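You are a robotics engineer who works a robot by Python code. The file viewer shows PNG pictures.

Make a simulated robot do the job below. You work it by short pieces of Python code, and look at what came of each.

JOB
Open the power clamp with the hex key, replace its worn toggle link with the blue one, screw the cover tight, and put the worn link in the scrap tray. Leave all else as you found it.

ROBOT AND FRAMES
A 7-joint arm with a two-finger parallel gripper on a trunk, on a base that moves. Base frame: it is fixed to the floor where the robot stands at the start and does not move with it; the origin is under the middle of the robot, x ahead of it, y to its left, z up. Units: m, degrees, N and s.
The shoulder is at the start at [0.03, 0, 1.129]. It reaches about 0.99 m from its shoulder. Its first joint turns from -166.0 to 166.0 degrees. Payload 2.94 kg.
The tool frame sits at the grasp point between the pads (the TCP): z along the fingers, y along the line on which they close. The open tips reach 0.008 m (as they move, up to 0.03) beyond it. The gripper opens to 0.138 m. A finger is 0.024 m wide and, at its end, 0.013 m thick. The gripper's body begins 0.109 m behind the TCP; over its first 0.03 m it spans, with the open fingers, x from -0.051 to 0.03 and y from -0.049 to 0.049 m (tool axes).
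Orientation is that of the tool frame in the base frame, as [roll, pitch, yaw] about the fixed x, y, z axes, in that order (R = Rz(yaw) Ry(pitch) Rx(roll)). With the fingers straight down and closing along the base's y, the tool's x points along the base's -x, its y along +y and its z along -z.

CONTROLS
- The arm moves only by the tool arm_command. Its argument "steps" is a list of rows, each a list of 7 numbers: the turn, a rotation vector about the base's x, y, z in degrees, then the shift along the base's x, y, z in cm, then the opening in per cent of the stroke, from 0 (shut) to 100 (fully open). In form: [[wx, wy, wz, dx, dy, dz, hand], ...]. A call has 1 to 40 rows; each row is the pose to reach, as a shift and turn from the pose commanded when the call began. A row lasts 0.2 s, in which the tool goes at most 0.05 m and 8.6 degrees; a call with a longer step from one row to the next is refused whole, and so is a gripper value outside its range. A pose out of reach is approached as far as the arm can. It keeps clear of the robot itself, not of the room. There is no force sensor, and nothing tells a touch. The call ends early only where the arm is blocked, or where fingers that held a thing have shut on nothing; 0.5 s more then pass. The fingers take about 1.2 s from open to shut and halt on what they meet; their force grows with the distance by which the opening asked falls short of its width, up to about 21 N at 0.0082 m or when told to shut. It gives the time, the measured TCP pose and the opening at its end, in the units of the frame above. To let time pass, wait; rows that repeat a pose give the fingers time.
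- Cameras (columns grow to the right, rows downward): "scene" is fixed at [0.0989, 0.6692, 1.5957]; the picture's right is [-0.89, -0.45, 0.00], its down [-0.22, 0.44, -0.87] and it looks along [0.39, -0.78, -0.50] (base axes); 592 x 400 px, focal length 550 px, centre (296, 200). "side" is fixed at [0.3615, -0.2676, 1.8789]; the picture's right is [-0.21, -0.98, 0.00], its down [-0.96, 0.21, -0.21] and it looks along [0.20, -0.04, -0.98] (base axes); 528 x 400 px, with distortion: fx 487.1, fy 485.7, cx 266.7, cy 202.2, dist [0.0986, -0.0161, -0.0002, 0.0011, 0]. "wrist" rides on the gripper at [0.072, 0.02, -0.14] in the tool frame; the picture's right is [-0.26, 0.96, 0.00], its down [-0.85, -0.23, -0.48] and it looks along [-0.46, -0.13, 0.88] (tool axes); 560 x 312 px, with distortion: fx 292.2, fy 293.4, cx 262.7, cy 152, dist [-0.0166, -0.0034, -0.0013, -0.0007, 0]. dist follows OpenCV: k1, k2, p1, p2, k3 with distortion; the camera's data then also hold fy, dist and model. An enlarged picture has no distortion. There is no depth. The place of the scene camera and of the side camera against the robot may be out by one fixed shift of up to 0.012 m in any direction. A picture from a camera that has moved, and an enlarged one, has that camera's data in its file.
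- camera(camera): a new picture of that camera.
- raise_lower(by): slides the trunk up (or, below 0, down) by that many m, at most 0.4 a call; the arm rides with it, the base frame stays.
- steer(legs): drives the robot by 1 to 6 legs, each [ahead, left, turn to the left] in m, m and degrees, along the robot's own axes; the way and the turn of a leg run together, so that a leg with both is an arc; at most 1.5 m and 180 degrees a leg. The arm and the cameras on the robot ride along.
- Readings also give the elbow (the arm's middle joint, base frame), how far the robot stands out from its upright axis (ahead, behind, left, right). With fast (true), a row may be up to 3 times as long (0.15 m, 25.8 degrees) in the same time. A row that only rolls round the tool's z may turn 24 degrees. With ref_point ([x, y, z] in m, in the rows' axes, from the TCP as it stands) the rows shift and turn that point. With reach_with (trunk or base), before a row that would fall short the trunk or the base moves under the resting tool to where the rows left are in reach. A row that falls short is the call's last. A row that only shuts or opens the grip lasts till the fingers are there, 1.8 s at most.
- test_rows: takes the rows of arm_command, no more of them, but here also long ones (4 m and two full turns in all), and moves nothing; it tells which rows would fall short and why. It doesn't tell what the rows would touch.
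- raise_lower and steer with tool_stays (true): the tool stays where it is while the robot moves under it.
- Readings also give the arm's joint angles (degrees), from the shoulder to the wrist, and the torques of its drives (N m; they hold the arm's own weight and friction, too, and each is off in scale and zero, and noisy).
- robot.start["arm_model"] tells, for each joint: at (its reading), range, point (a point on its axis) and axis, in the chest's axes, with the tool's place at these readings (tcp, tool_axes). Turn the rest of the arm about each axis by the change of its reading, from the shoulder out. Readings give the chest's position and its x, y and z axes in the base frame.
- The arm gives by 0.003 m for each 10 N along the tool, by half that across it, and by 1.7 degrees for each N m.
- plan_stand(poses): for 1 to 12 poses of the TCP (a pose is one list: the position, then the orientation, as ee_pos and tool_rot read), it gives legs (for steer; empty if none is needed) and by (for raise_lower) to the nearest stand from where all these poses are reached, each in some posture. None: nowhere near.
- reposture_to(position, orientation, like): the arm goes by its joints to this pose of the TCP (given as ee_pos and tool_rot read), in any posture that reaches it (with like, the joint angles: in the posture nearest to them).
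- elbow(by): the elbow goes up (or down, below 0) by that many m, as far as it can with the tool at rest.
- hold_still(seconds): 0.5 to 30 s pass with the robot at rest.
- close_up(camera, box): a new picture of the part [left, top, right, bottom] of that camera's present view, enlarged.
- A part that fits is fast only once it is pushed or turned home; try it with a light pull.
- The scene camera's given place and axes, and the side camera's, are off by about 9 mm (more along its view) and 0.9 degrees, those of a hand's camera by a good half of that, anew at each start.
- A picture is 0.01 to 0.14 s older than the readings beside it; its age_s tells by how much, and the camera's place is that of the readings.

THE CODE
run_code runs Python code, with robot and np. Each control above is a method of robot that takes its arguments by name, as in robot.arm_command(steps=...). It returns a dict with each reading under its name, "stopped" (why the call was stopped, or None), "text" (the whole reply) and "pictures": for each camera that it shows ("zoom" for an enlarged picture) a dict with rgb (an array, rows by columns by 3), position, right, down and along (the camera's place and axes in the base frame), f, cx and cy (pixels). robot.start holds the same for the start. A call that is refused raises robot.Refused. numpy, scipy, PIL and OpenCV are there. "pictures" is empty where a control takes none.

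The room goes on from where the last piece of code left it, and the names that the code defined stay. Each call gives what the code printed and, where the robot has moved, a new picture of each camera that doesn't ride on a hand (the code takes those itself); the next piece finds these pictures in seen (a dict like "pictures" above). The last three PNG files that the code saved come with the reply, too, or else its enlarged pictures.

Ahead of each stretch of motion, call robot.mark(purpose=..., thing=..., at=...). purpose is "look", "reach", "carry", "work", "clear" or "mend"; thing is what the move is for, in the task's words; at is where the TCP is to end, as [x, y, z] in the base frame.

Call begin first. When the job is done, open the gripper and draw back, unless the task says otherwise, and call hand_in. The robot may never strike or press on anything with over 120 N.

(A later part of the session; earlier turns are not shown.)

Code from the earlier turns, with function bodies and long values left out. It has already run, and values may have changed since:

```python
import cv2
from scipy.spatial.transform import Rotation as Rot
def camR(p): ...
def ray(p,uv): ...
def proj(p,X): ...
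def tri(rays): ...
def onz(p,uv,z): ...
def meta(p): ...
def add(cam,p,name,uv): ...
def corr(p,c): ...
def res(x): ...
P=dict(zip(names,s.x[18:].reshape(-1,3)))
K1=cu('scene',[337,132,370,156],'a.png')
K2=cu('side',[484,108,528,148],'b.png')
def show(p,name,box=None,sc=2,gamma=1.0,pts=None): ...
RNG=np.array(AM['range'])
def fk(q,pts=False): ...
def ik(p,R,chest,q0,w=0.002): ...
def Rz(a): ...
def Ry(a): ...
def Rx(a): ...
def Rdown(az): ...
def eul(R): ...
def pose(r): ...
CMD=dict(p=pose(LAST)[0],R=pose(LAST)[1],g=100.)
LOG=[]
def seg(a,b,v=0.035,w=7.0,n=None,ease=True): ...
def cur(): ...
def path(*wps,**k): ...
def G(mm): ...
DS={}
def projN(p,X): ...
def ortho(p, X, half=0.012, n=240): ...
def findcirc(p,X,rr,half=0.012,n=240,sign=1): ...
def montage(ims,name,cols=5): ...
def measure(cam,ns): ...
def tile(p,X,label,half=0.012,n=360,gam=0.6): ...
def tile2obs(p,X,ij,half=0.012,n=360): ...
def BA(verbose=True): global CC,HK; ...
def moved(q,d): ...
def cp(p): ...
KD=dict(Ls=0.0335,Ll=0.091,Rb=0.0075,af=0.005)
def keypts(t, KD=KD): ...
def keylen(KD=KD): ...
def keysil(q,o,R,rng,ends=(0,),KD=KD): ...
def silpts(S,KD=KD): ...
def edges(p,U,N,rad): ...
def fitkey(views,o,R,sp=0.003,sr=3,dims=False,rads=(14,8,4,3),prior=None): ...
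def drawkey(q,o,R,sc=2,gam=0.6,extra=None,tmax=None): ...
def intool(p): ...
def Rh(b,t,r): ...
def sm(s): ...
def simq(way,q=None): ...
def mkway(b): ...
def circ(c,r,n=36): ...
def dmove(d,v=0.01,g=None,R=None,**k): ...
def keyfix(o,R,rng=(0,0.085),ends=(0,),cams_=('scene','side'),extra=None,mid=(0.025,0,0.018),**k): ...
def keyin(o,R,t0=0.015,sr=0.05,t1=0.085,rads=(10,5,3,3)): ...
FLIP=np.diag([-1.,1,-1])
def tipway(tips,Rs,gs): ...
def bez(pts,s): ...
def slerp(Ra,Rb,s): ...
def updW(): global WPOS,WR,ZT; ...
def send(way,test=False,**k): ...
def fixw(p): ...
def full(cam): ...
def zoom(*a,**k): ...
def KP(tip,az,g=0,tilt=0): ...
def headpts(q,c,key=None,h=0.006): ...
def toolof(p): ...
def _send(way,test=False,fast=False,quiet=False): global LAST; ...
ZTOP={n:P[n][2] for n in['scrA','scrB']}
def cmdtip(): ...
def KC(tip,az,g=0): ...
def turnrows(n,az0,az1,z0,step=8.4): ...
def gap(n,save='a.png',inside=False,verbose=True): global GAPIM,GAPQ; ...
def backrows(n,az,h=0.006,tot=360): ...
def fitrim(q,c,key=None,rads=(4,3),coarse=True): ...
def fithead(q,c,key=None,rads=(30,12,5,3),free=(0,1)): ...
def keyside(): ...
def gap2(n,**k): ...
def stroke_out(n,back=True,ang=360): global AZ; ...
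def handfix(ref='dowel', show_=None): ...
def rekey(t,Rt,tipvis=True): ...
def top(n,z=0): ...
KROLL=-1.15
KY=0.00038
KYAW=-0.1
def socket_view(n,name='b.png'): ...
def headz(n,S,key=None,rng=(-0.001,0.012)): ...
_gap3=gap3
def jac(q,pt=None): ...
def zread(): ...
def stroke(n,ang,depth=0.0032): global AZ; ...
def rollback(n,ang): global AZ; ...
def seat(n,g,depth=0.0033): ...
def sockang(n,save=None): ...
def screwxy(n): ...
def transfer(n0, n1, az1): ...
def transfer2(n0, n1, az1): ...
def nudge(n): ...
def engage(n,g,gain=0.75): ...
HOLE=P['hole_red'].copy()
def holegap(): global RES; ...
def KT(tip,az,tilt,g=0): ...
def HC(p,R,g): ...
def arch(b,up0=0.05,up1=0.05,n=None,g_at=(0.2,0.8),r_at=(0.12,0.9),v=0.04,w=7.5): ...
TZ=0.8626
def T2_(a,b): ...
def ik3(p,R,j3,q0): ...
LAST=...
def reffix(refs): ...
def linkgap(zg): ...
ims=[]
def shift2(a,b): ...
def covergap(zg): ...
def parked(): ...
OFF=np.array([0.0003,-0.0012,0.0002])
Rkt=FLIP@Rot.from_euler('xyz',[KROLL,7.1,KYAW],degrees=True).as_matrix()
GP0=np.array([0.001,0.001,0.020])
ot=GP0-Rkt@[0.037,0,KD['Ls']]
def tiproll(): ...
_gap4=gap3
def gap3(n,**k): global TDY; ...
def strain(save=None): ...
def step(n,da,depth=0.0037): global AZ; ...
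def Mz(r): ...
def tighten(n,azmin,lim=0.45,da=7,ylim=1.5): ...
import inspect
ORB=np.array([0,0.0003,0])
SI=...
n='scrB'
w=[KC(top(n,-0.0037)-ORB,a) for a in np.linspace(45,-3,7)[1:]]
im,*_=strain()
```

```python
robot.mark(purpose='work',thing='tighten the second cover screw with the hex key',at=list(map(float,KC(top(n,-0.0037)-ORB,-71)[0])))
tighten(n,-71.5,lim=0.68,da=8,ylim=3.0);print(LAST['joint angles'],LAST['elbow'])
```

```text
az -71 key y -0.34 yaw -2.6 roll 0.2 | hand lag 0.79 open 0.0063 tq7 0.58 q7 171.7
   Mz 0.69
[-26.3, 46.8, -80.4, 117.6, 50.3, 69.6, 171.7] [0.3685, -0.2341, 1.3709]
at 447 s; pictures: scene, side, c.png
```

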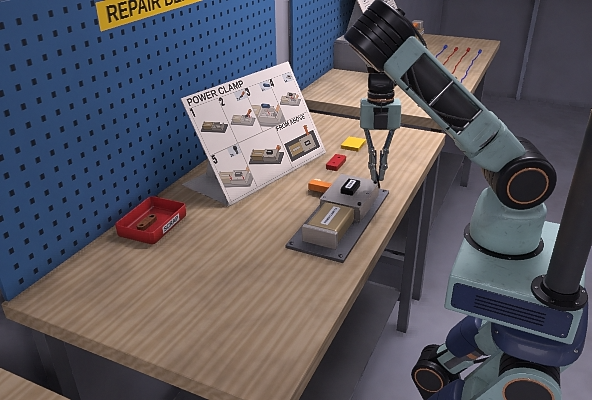

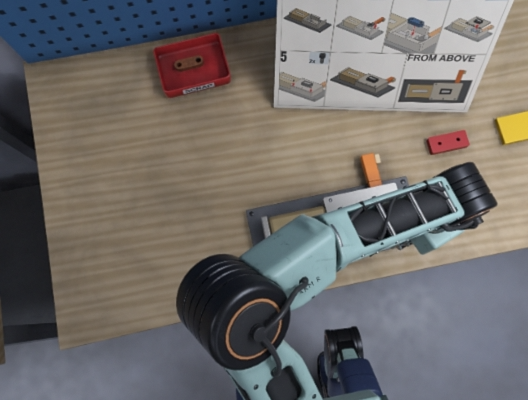

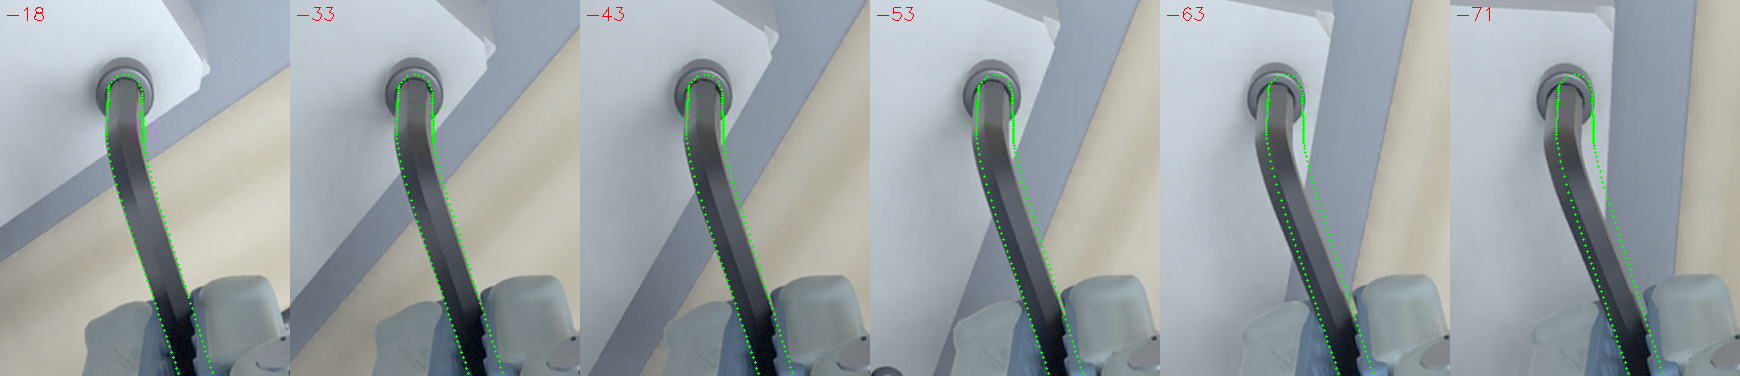

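```python
way=[KC(top(n,z)-ORB,a) for z,a in((-0.0037,-65),(-0.0035,-60),(-0.002,-59),(0.0,-59),(0.004,-59),(0.009,-59))]
robot.mark(purpose='work',thing='hex key out of the tightened screw',at=list(map(float,way[-1][0])))
send(way);AZ=-59
print(Mz(LAST))
strain.x=np.zeros(3);im,*_=strain()
g=gap3(n,save='c.png',zr=0.0008,update=False);print(sockang(n))
print(KD,HOLE,FLIP)
```

```text
t 448.1 pos [ 0.4365 -0.5352  0.983 ] err [ 0.79 -0.55  0.28] [ 0.26 -0.13 -0.22] open 0.0054 
  q [-27.2, 47.2, -83.0, 117.2, 49.4, 71.6, 160.4] tq [0.41, -8.48, -5.87, -2.83, -0.24, 0.27, 0.04]
[ 0.2083  0.3179 -0.031 ]
az -59 key y -0.01 yaw 0.5 roll 0.7 | hand lag -0.23 open 0.0054 tq7 0.04 q7 160.4
  head du mm 0.03 gap [-0.86  0.62  8.18] raised -0.08 resid [ 0.11 -0.8   0.11] key [37.63  0.38 50.8 ] [-1.2  3.5 -0. ] q 0.05 0.33 rms 0.66 [96, 60, 34]
     tip dy 0.96 2.46 gap [-1.68  0.12  8.2 ]
-5.0
{'Ls': np.float64(0.03310989562955554), 'Ll': np.float64(0.09203465507930468), 'Rb': np.float64(0.008302524532870578), 'af': 0.005} [ 0.626  -0.7023  0.8775] [[-1.  0.  0.]
 [ 0.  1.  0.]
 [ 0.  0. -1.]]
at 448 s; pictures: scene, side, c.png
```

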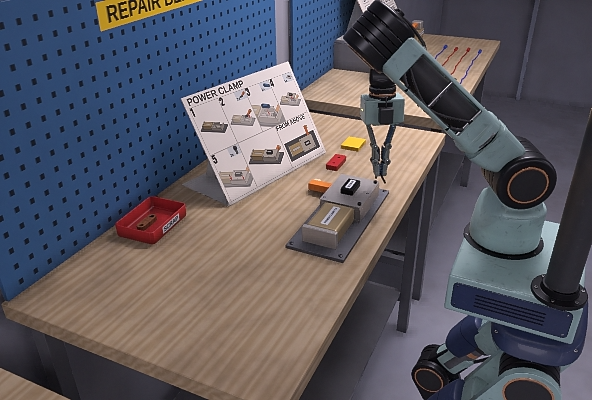

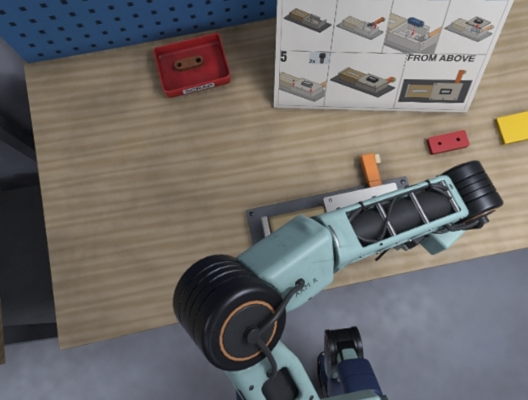

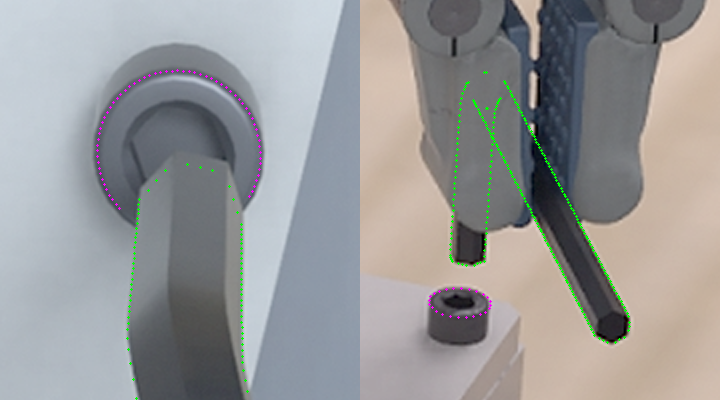

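```python
for i,(c,r) in enumerate(LOG[:14]):
    print(i,r['clock'],c['p'].round(4),np.round(eul(c['R']),1),round(c['g'],1),'|',r['ee_pos'],r['opening'],r['joint angles'],r['chest position'])
print()
for i,(c,r) in enumerate(LOG):
    if i>13 and np.linalg.norm(c['p'][:2]-HOLE[:2])<0.08: print(i,r['clock'],c['p'].round(4),np.round(eul(c['R']),1),round(c['g'],1),'|',r['ee_pos'],r['opening'],r['joint angles'],r['chest position'])
print(RNG)
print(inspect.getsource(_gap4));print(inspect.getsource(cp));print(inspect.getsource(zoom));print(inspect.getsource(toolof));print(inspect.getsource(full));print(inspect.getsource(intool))
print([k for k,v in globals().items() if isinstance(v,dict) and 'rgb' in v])
print(P)
```

```text
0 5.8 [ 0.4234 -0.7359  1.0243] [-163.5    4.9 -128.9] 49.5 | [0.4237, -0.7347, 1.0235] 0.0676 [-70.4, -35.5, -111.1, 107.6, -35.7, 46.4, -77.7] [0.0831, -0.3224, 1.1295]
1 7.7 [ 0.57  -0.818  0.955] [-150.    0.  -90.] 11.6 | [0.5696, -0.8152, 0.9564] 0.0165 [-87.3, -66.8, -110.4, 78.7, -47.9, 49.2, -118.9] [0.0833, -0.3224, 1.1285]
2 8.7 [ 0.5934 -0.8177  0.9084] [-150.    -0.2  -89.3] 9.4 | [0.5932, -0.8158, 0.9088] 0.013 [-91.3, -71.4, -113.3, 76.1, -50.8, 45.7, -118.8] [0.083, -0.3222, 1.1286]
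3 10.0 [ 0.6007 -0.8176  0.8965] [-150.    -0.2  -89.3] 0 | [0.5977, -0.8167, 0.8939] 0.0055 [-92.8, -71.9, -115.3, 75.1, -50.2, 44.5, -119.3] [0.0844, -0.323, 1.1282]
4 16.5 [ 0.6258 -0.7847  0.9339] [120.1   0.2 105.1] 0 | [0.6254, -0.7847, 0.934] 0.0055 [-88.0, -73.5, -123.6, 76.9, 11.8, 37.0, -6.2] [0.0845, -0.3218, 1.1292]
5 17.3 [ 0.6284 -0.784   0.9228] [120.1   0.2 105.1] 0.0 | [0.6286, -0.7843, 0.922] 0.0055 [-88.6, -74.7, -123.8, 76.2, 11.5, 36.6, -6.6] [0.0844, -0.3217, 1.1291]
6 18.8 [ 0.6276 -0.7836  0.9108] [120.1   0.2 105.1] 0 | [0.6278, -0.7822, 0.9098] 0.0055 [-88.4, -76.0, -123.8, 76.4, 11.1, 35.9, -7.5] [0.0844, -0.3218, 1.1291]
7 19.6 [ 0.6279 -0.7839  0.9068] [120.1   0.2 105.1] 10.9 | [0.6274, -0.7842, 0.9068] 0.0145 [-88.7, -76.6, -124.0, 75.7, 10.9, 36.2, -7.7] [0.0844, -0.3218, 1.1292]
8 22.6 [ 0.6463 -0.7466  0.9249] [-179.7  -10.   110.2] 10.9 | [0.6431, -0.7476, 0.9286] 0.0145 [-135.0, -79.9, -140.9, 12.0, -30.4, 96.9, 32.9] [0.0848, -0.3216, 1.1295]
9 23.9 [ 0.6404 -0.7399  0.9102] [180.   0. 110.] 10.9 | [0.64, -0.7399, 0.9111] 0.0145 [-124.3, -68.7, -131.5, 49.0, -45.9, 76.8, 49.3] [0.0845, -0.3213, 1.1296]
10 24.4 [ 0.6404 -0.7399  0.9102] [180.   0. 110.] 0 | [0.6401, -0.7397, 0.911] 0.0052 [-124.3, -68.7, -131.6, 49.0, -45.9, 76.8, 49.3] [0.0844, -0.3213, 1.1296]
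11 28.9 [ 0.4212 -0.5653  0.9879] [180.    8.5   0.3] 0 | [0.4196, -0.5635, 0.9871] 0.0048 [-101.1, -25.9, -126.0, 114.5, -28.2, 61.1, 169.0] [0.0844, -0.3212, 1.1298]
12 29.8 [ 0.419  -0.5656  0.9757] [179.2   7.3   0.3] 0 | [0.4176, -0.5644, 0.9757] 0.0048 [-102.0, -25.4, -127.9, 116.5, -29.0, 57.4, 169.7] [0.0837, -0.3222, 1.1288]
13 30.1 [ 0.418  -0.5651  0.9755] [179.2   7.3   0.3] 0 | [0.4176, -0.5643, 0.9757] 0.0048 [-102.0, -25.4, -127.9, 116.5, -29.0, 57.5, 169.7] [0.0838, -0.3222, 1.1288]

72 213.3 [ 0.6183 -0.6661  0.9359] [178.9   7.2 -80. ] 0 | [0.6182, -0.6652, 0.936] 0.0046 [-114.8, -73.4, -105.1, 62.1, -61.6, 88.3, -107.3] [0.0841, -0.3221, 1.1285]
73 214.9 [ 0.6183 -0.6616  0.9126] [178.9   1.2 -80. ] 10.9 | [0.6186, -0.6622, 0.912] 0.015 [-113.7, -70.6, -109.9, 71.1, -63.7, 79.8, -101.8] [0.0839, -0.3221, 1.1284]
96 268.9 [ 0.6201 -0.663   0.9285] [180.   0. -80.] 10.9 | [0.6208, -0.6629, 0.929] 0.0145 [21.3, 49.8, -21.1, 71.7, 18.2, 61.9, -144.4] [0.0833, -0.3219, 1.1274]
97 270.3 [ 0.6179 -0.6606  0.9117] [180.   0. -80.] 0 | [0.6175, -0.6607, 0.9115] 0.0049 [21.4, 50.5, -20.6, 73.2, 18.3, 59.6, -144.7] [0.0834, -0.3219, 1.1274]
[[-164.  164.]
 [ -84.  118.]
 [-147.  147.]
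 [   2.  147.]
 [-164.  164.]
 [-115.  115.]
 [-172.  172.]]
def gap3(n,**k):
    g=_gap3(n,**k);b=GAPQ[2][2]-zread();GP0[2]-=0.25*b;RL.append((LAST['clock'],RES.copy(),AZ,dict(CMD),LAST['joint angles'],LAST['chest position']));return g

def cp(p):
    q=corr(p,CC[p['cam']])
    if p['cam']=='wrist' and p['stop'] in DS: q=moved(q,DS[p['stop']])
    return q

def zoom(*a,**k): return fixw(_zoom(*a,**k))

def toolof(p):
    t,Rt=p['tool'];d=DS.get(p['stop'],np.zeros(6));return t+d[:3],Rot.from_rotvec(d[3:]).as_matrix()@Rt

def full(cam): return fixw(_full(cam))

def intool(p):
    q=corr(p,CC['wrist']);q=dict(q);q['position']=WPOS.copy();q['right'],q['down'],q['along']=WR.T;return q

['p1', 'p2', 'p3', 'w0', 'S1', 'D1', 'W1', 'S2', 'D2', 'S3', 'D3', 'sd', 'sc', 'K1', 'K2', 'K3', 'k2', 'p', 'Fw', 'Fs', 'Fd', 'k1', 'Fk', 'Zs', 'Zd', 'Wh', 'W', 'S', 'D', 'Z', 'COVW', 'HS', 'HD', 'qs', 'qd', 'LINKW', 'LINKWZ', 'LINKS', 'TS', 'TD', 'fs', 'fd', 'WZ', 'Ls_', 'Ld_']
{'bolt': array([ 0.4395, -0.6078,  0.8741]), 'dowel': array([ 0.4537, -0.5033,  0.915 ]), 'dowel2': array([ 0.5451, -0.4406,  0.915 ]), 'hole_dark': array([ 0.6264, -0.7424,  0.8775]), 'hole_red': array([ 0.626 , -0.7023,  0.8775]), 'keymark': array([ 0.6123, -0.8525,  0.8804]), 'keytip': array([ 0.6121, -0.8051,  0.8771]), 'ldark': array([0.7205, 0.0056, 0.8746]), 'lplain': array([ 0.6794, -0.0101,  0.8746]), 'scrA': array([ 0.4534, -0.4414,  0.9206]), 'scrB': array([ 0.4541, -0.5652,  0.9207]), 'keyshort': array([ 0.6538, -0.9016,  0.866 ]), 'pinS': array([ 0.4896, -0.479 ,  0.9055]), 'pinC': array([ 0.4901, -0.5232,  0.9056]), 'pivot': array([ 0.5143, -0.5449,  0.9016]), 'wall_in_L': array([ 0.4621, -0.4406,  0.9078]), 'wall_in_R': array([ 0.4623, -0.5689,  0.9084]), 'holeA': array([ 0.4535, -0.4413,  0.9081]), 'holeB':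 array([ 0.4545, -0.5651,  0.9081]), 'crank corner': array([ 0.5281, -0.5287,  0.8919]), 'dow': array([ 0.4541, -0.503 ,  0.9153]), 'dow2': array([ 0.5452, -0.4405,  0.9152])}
at 448 s; pictures: none, as the robot has not moved
```

```python
for k in ['K1','K2','K3','W1','W2','k1','k2']:
    v=globals()[k];print(k,v.get('cam'),v.get('stop'),v['rgb'].shape)
YB=np.array([0.62,-0.85,0.876])
ims=[np.ascontiguousarray(globals()[k]['rgb']).astype(np.uint8) for k in ['K1','K2','K3','k1']]+[np.ascontiguousarray(zoom(c,YB,k=5)['rgb']).astype(np.uint8) for c in('scene','side')]
ims=[cv2.resize(i,(560,int(560*i.shape[0]/i.shape[1]))) for i in ims]
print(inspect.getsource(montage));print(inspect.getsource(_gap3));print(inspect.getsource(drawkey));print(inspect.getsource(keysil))
montage(ims,'a.png',3)
```

```text
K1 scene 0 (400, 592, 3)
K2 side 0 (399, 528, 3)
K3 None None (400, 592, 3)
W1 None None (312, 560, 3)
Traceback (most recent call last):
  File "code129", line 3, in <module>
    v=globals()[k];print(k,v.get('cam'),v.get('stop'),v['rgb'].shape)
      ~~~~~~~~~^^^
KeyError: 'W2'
at 448 s; pictures: none, as the robot has not moved
```

```python
YB=np.array([0.62,-0.85,0.876])
ims=[np.ascontiguousarray(globals()[k]['rgb']).astype(np.uint8) for k in ['K1','K2','K3','k1']]+[np.ascontiguousarray(zoom(c,YB,k=5)['rgb']).astype(np.uint8) for c in('scene','side')]
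ims=[cv2.resize(i,(560,int(560*i.shape[0]/i.shape[1]))) for i in ims]
montage(ims,'a.png',3)
```

```text
at 448 s; pictures: a.png
```

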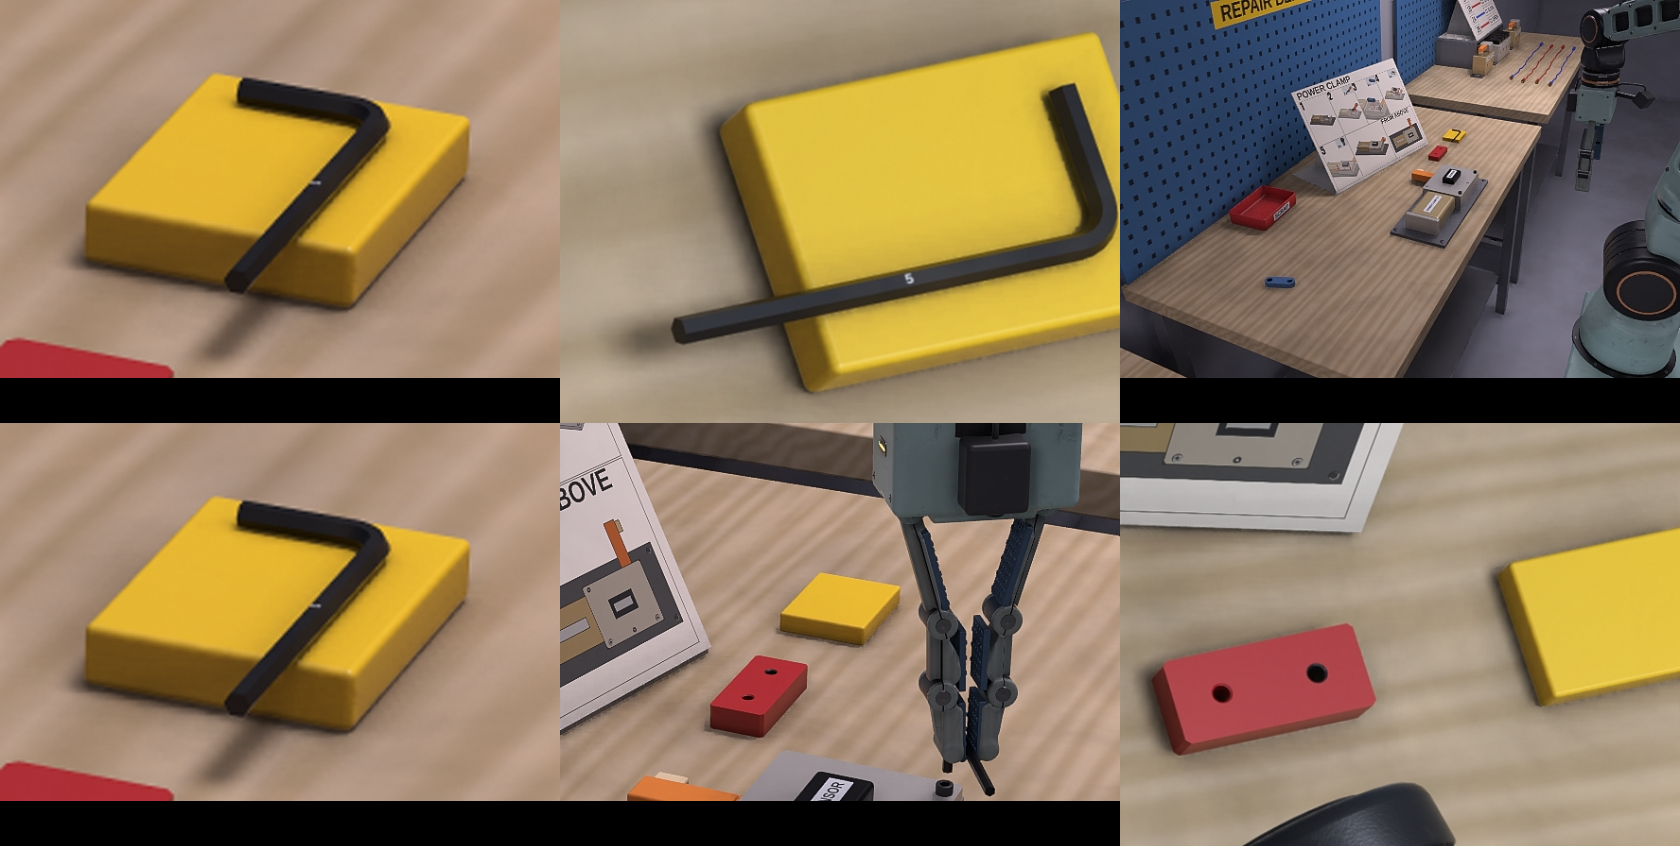

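```python
g=gap3('scrB',save=None,zr=0.0004)
print(ot,eul(FLIP@Rkt),GP0,KROLL,KYAW,KY)
# key as found
RF=np.array([[0,0,-1.],[1,0,0],[0,-1,0]]);oF=np.array([0.612+KD['Ls'],-0.897,0.8776])
oF,RF=fitkey([(cp(K1),[(0.002,0.12)],(0,1)),(cp(K2),[(0.002,0.12)],(0,1))],oF,RF,sr=1.0)
print('as found',oF,RF.round(3));montage([drawkey(cp(q),oF,RF,sc=1.3) for q in(K1,K2)],'a.png')
def endgrip(o,R,t=60,L=0.079,d=0.0235,up=0,g=0):
    s,c=np.sin(np.radians(t)),np.cos(np.radians(t));Rt=R@np.array([[-1,0,0],[0,c,s],[0,s,-c]]).T
    return (o+R@[L,0,KD['Ls']]-d*Rt[:,2]+up*Rt[:,1],Rt,g)
np.set_printoptions(linewidth=150)
for az in(105,):
    w1=arch(KT(HOLE+[0,0,0.008],az,0),0.04,0.05);q=simq(w1);print(len(w1));print(q[::4].round(0),q[-1].round(0))
    send(w1,test=True)
    ok=HOLE-[0,0,0.0148];Rk=Rz(az+180)@Ry(7.3)
    a=KT(ok,az,6);b=endgrip(ok,Rk);c=endgrip(ok+[0,0,0.03],Rz(az+180));e=endgrip(oF+[0,0,0.03],RF);f_=endgrip(oF,RF)
    print(b[0],eul(b[1]),f_[0],eul(f_[1]))
    w=seg(w1[-1],a)+seg(a,b)+seg(b,c)+seg(c,e)+seg(e,f_);q=simq(w,q[-1]);print(q[::4].round(0),q[-1].round(0))
    print(np.degrees(Rot.from_matrix(e[1]@c[1].T).as_rotvec()))
    send(w1[3::4]+[w1[-1]]+w[1::2],test=True)
```

```text
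head du mm 0.03 gap [-0.87  0.64  8.15] raised -0.06 resid [ 0.1  -0.77  0.04] key [37.62  0.39 50.74] [-1.2  3.5 -0. ] q 0.05 0.32 rms 0.62 [94, 60, 34]
     tip dy 0.08 2.95 gap [-0.94  0.6   8.15]
[0.0376 0.0004 0.0507] [-1.15    3.5283 -0.1   ] [0.001  0.001  0.0199] -1.15 -0.1 0.00038
keyfit rms 1.12 [227, 227]
as found [ 0.6456 -0.8969  0.8774] [[-0.008 -0.005 -1.   ]
 [ 1.     0.005 -0.008]
 [ 0.005 -1.     0.005]]
25
[[-27.  47. -84. 116.  48.  73. 161.]
 [-19.  45. -76. 105.  44.  73. 141.]
 [-11.  45. -67.  96.  40.  71. 117.]
 [ -2.  47. -59.  87.  37.  69.  91.]
 [  6.  49. -50.  78.  35.  68.  65.]
 [ 15.  53. -42.  67.  33.  69.  39.]
 [ 21.  59. -37.  58.  32.  68.  22.]] [ 21.  59. -37.  58.  32.  68.  22.]
every row is in reach
[ 0.6281 -0.7887  0.8972] [120.   -7.3 105. ] [ 0.6003 -0.8183  0.8984] [-150.2786    0.2689  -89.5575]
[[  27.   66.  -34.   48.   34.   76.   23.]
 [  39.   58.  -21.   66.   52.   61.   -1.]
 [  56.   62.   -7.   70.   72.   63.  -25.]
 [  59.   58.   -4.   75.   76.   63.  -41.]
 [  59.   62.   -5.   64.   66.   69.  -58.]
 [  58.   64.   -6.   56.   58.   73.  -75.]
 [  56.   64.   -7.   53.   51.   72.  -95.]
 [  54.   60.   -6.   56.   44.   67. -118.]
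 [  53.   55.   -5.   64.   39.   57. -142.]
 [  55.   51.    0.   73.   36.   44. -168.]] [  55.   53.    1.   74.   36.   41. -170.]
[-118.9434  -16.4124  119.6474]
every row is in reach
at 448 s; pictures: scene, side, a.png
```

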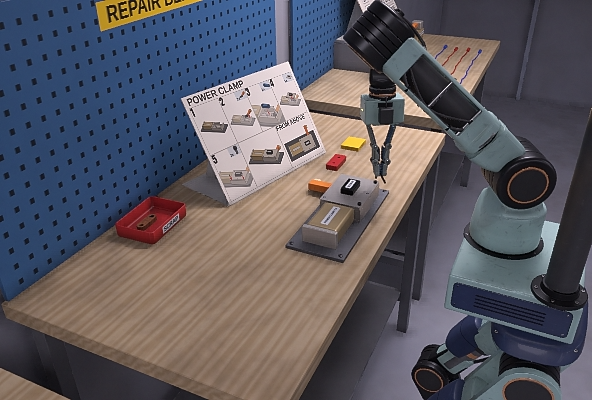

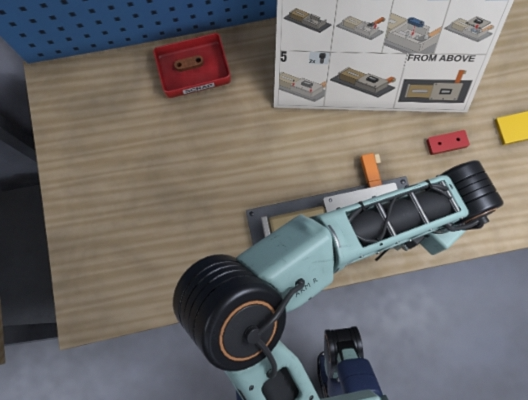

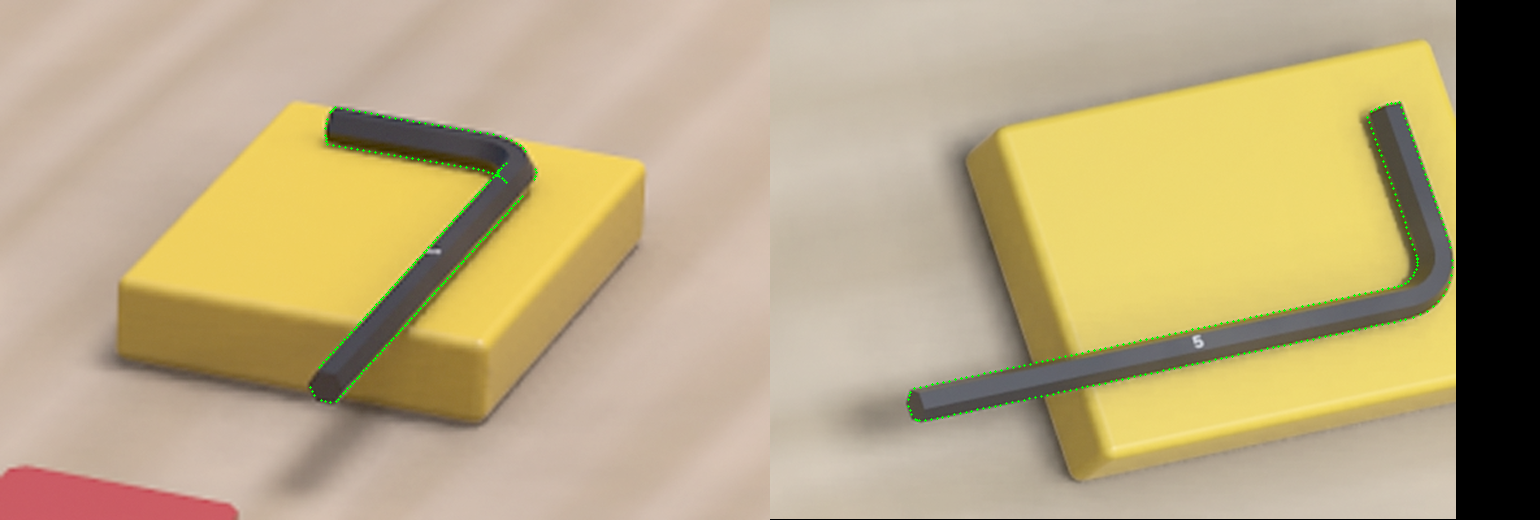

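```python
w1=arch(KT(HOLE+[0,0,0.006],105,0),0.03,0.06)
T=np.array([w[0]+w[1]@ot for w in w1]);print(T[::3].round(3))
robot.mark(purpose='carry',thing='hex key, to stand it in the red block for a new grip',at=list(map(float,w1[-1][0])))
send(w1);AZ=105
g=holegap()
```

```text
[[ 0.454 -0.566  0.938]
 [ 0.492 -0.587  0.946]
 [ 0.524 -0.602  0.946]
 [ 0.552 -0.615  0.944]
 [ 0.575 -0.629  0.941]
 [ 0.593 -0.645  0.936]
 [ 0.607 -0.663  0.929]
 [ 0.619 -0.685  0.917]
 [ 0.627 -0.701  0.883]]
t 453.6 pos [ 0.6343 -0.7343  0.936 ] err [-0.56 -0.03 -0.28] [-0.05 -0.07 -0.23] open 0.0048 
  q [21.4, 57.9, -34.2, 59.2, 30.1, 66.9, 22.6] tq [0.14, -17.44, -3.45, -4.11, -0.15, 0.0, -0.02]
hole seen [ 0.57 -0.6   0.  ] 0.004326383324262537 0.6131152753294606
gap [-0.35  0.5   5.9 ]
at 454 s; pictures: scene, side, a.png
```

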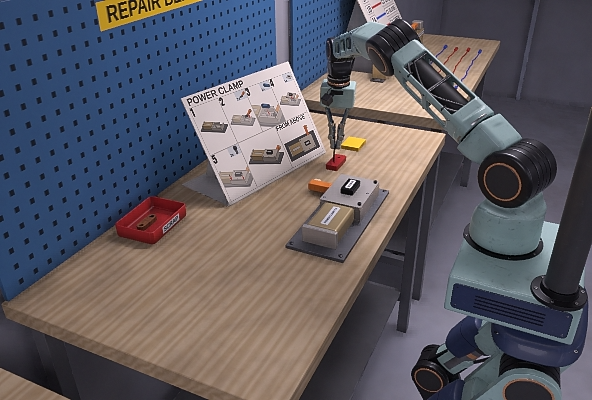

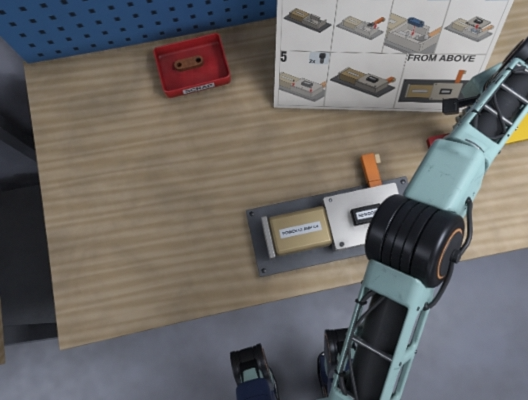

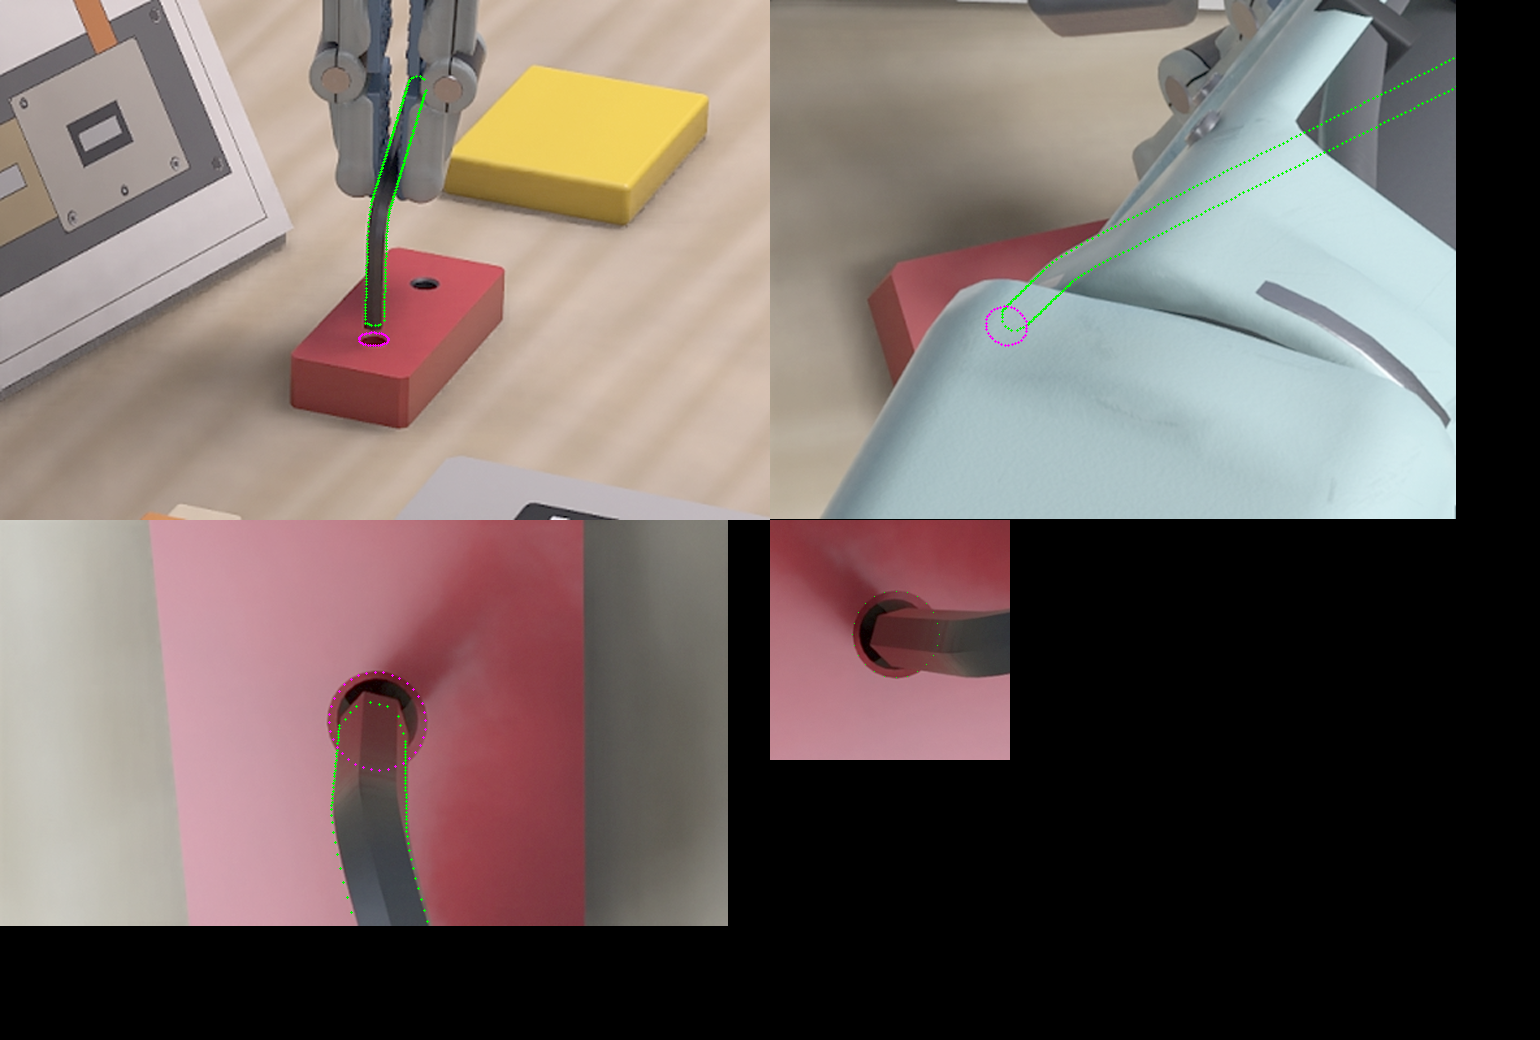

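```python
ot[0]+=0.0008;Rkt=FLIP@Rot.from_euler('xyz',[KROLL,4.3,KYAW],degrees=True).as_matrix()
ex=Rz(105)@[1,0,0];c0=HOLE-np.r_[RES[:2]*0.7,0]
way=[KT(c0+[0,0,z]+ex*dx,105,t) for z,dx,t in((0.002,0,0),(-0.002,0,0.5),(-0.007,0.0002,2),(-0.0115,0.0005,4.5),(-0.0138,0.0008,6))]
robot.mark(purpose='carry',thing='hex key, to stand it in the red block for a new grip',at=list(map(float,way[-1][0])))
send(way)
f=full('wrist');Rt=f['tool'][1]
g=holegap()
```

```text
t 455.2 pos [ 0.637  -0.7395  0.9145] err [ 0.53 -0.28  1.4 ] [-0.01  0.05 -0.11] open 0.0048 
  q [26.3, 64.0, -31.8, 49.1, 31.4, 74.1, 23.3] tq [0.49, -18.07, -2.87, -4.23, -0.04, 0.07, 0.09]
hole seen [ 0.32 -0.2   0.  ] 0.004313532614146746 0.6901597787461178
gap [ -0.03   0.51 -13.85]
at 455 s; pictures: scene, side, a.png
```

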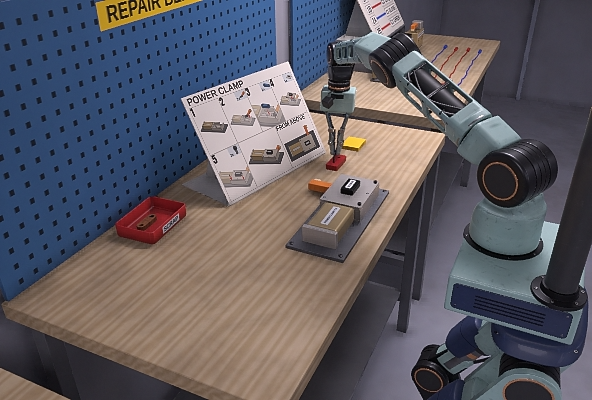

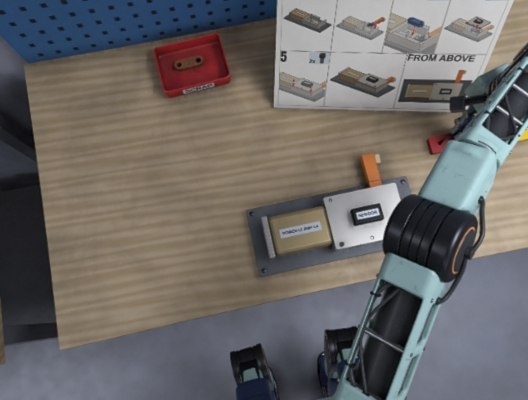

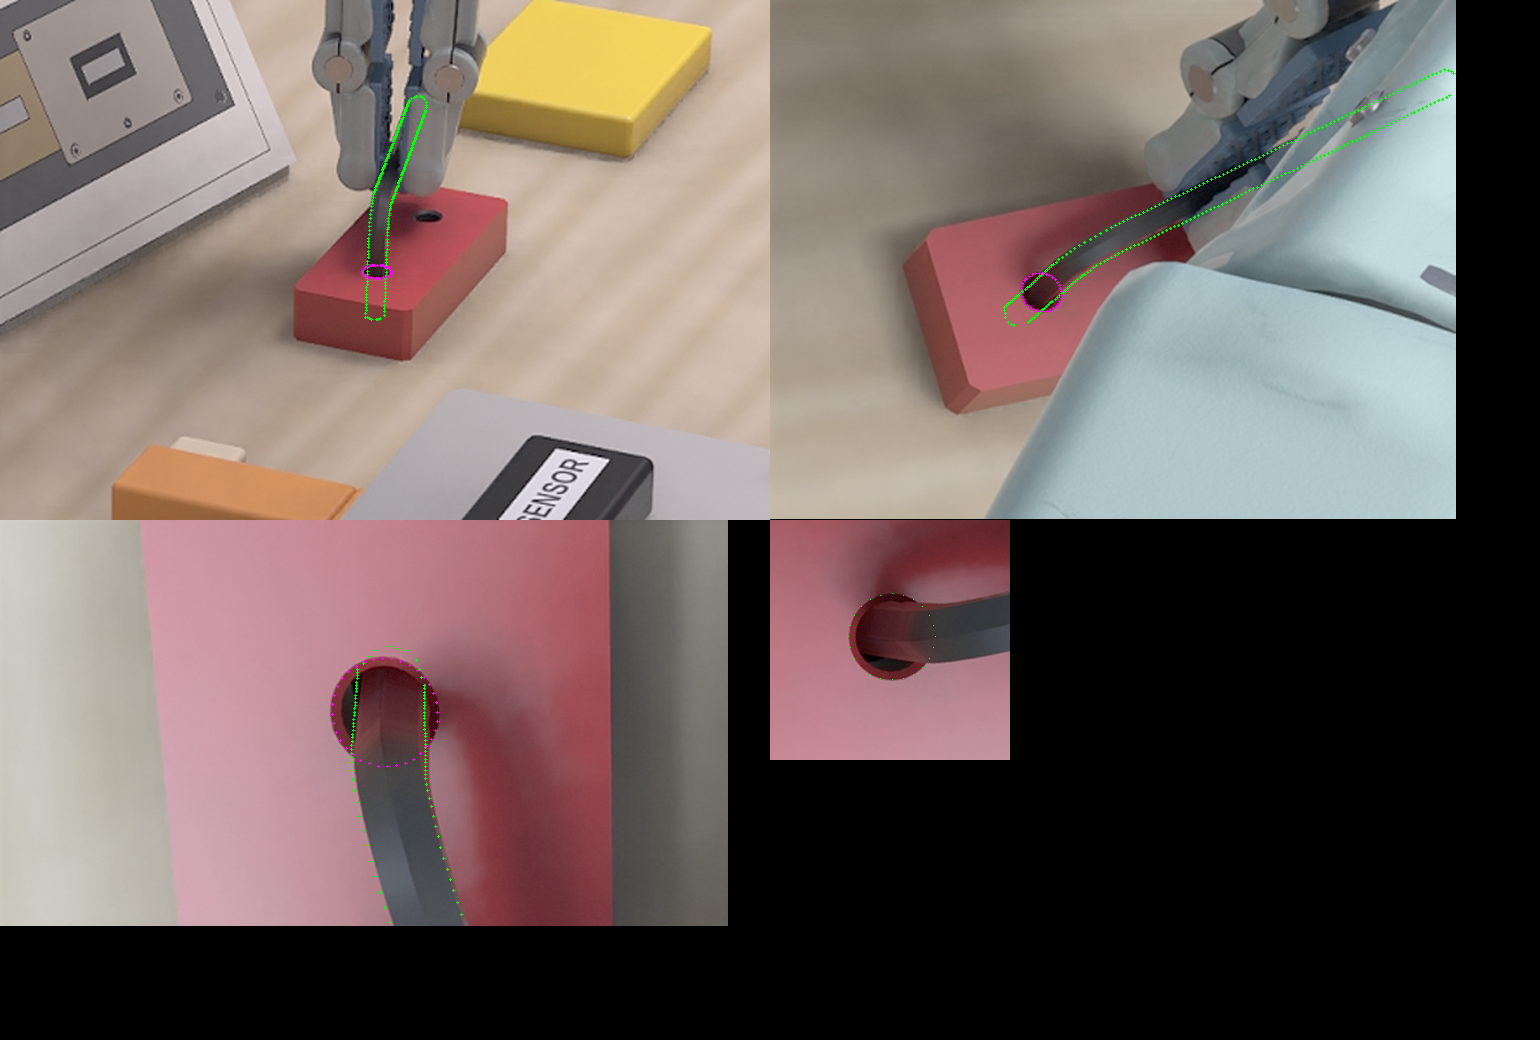

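```python
o1=HOLE+g;R1=Rt@Rkt;o1[2]=TZ+0.0004
robot.mark(purpose='clear',thing='hex key, let go for a new grip',at=list(map(float,CMD['p'])))
send([(CMD['p'],CMD['R'],G(13.5))])
f=full('wrist');DS.pop(f['stop'],None);W=zoom('wrist',HOLE,f=f);Y,r_,s_,vis=findcirc(W,HOLE,(0.0041,0.0044));print('hole',(Y-HOLE)*1000,s_);DS[f['stop']]=np.r_[HOLE-Y,0,0,0]
R1=Rz(285)@Ry(7.3)
Fk=zoom('wrist',None,k=2.5,f=f,uv=(250,100));m=o1+R1@[0.04,0,0.025];Zs=zoom('scene',m,k=8);Zd=zoom('side',m,k=7)
o2,R2=fitkey([(cp(Zs),[(0.019,0.05)],()),(cp(Zd),[(0.024,0.052)],()),(cp(Fk),[(0.022,0.075)],())],o1,R1,sp=0.0003,sr=1.0,rads=(10,6,4,3))
montage([drawkey(cp(q),o2,R2,sc=1.3) for q in(Zs,Zd,Fk)],'a.png',2);print((o2-HOLE)*1000,eul(R2),o2+R2@[0.079,0,KD['Ls']])
```

```text
t 455.7 pos [ 0.6371 -0.7395  0.9144] err [ 0.63 -0.28  1.3 ] [-0.01  0.05 -0.21] open 0.0139 
  q [26.4, 64.1, -31.8, 49.1, 31.4, 74.1, 23.3] tq [0.06, -18.44, -2.98, -3.9, -0.08, 0.04, 0.04]
hole [1.7217 0.7289 0.    ] 0.6920489888937331
keyfit rms 0.69 [55, 56, 104]
[ -0.0147   0.9602 -14.5544] [ -0.6166   6.5113 -74.7313] [ 0.648  -0.7806  0.8869]
at 456 s; pictures: scene, side, a.png
```

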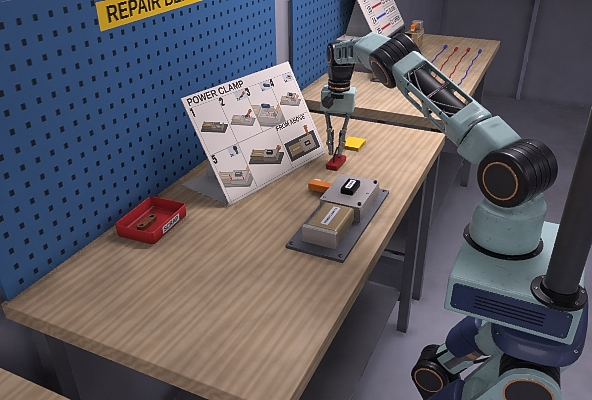

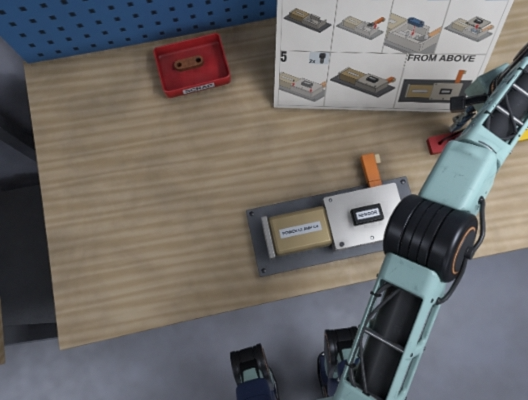

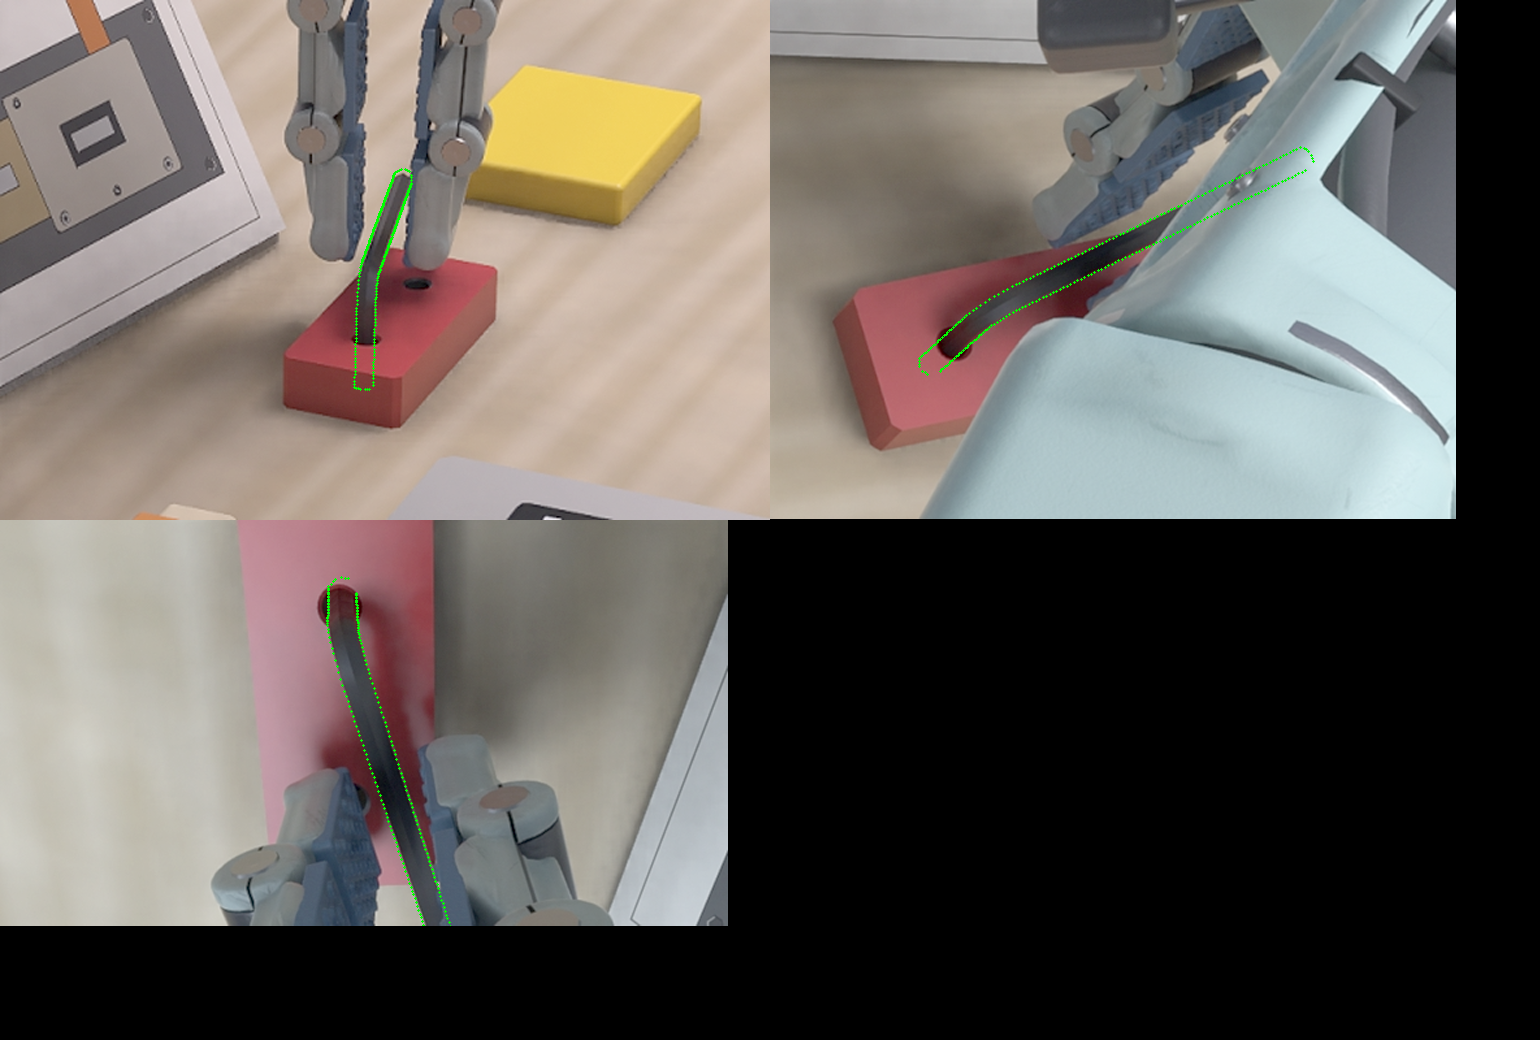

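```python
Rk=Rz(eul(R2)[2])@Ry(eul(R2)[1]);ok_=o2+(R2-Rk)@[0.079,0,KD['Ls']]
def EG(*a,**k):
    p,R,g=endgrip(*a,**k);return (p-OFF-R@[0,-0.0006,0],R,g)
g0=G(13.5);a=cur();a0=EG(ok_,Rk,t=0,L=0.0375,d=0.0199,g=g0);print(a[0]-a0[0],np.degrees(Rot.from_matrix(a[1]@a0[1].T).as_rotvec()))
dR=Rot.from_matrix(a[1]@a0[1].T).as_rotvec();way=[]
tab=[(0,0.041,0.026),(3,0.051,0.032),(9,0.063,0.035),(16.5,0.073,0.036),(24,0.078,0.036),(31.5,0.0795,0.036),(39,0.0795,0.036),(46.5,0.0795,0.035),(53,0.0795,0.033),(58,0.0795,0.030),(60,0.0795,0.0265),(60,0.0795,0.0235)]
for i,(t,L,d) in enumerate(tab):
    p,R,g_=EG(ok_,Rk,t=t,L=L,d=d,up=0.0007*t/60,g=g0);s=max(0,1-(i+1)/4)
    way.append((p+s*(a[0]-a0[0]),Rot.from_rotvec(dR*s).as_matrix()@R,g_))
send(way,test=True)
robot.mark(purpose='reach',thing='long end of the hex key',at=list(map(float,way[-1][0])))
send(way)
def fingerpts(t,R,w):
    return np.array([t+R@[x,s*(w/2+y),0.028] for s in(-1,1) for y in(0,0.013) for x in np.linspace(-0.012,0.012,7)]+[t+R@[0.012,s*w/2,z] for s in(-1,1) for z in np.linspace(0,0.028,8)])
f=full('wrist');W=zoom('wrist',HOLE,f=f);Fk=zoom('wrist',None,k=2,f=f,uv=(250,100));m=o2+R2@[0.06,0,0.025];Zs=zoom('scene',m,k=8);Zd=zoom('side',m,k=7)
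t=CMD['p']+OFF+CMD['R']@[0,-0.0006,0]
montage([drawkey(cp(q),o2,R2,sc=1.3,extra=fingerpts(t,CMD['R'],0.0139)) for q in(Zs,Zd,Fk)],'a.png',2)
```

```text
[-0.0016  0.0024  0.0019] [-4.3463 -2.3618 -0.3369]
every row is in reach
t 458.6 pos [ 0.6299 -0.7875  0.8999] err [ 0.66 -1.06  0.48] [0.18 0.05 0.23] open 0.0139 
  q [60.8, 64.7, -0.6, 68.9, 73.3, 64.1, -29.6] tq [0.14, -17.88, 1.27, -4.14, 0.63, 1.0, 0.09]
at 459 s; pictures: scene, side, a.png
```

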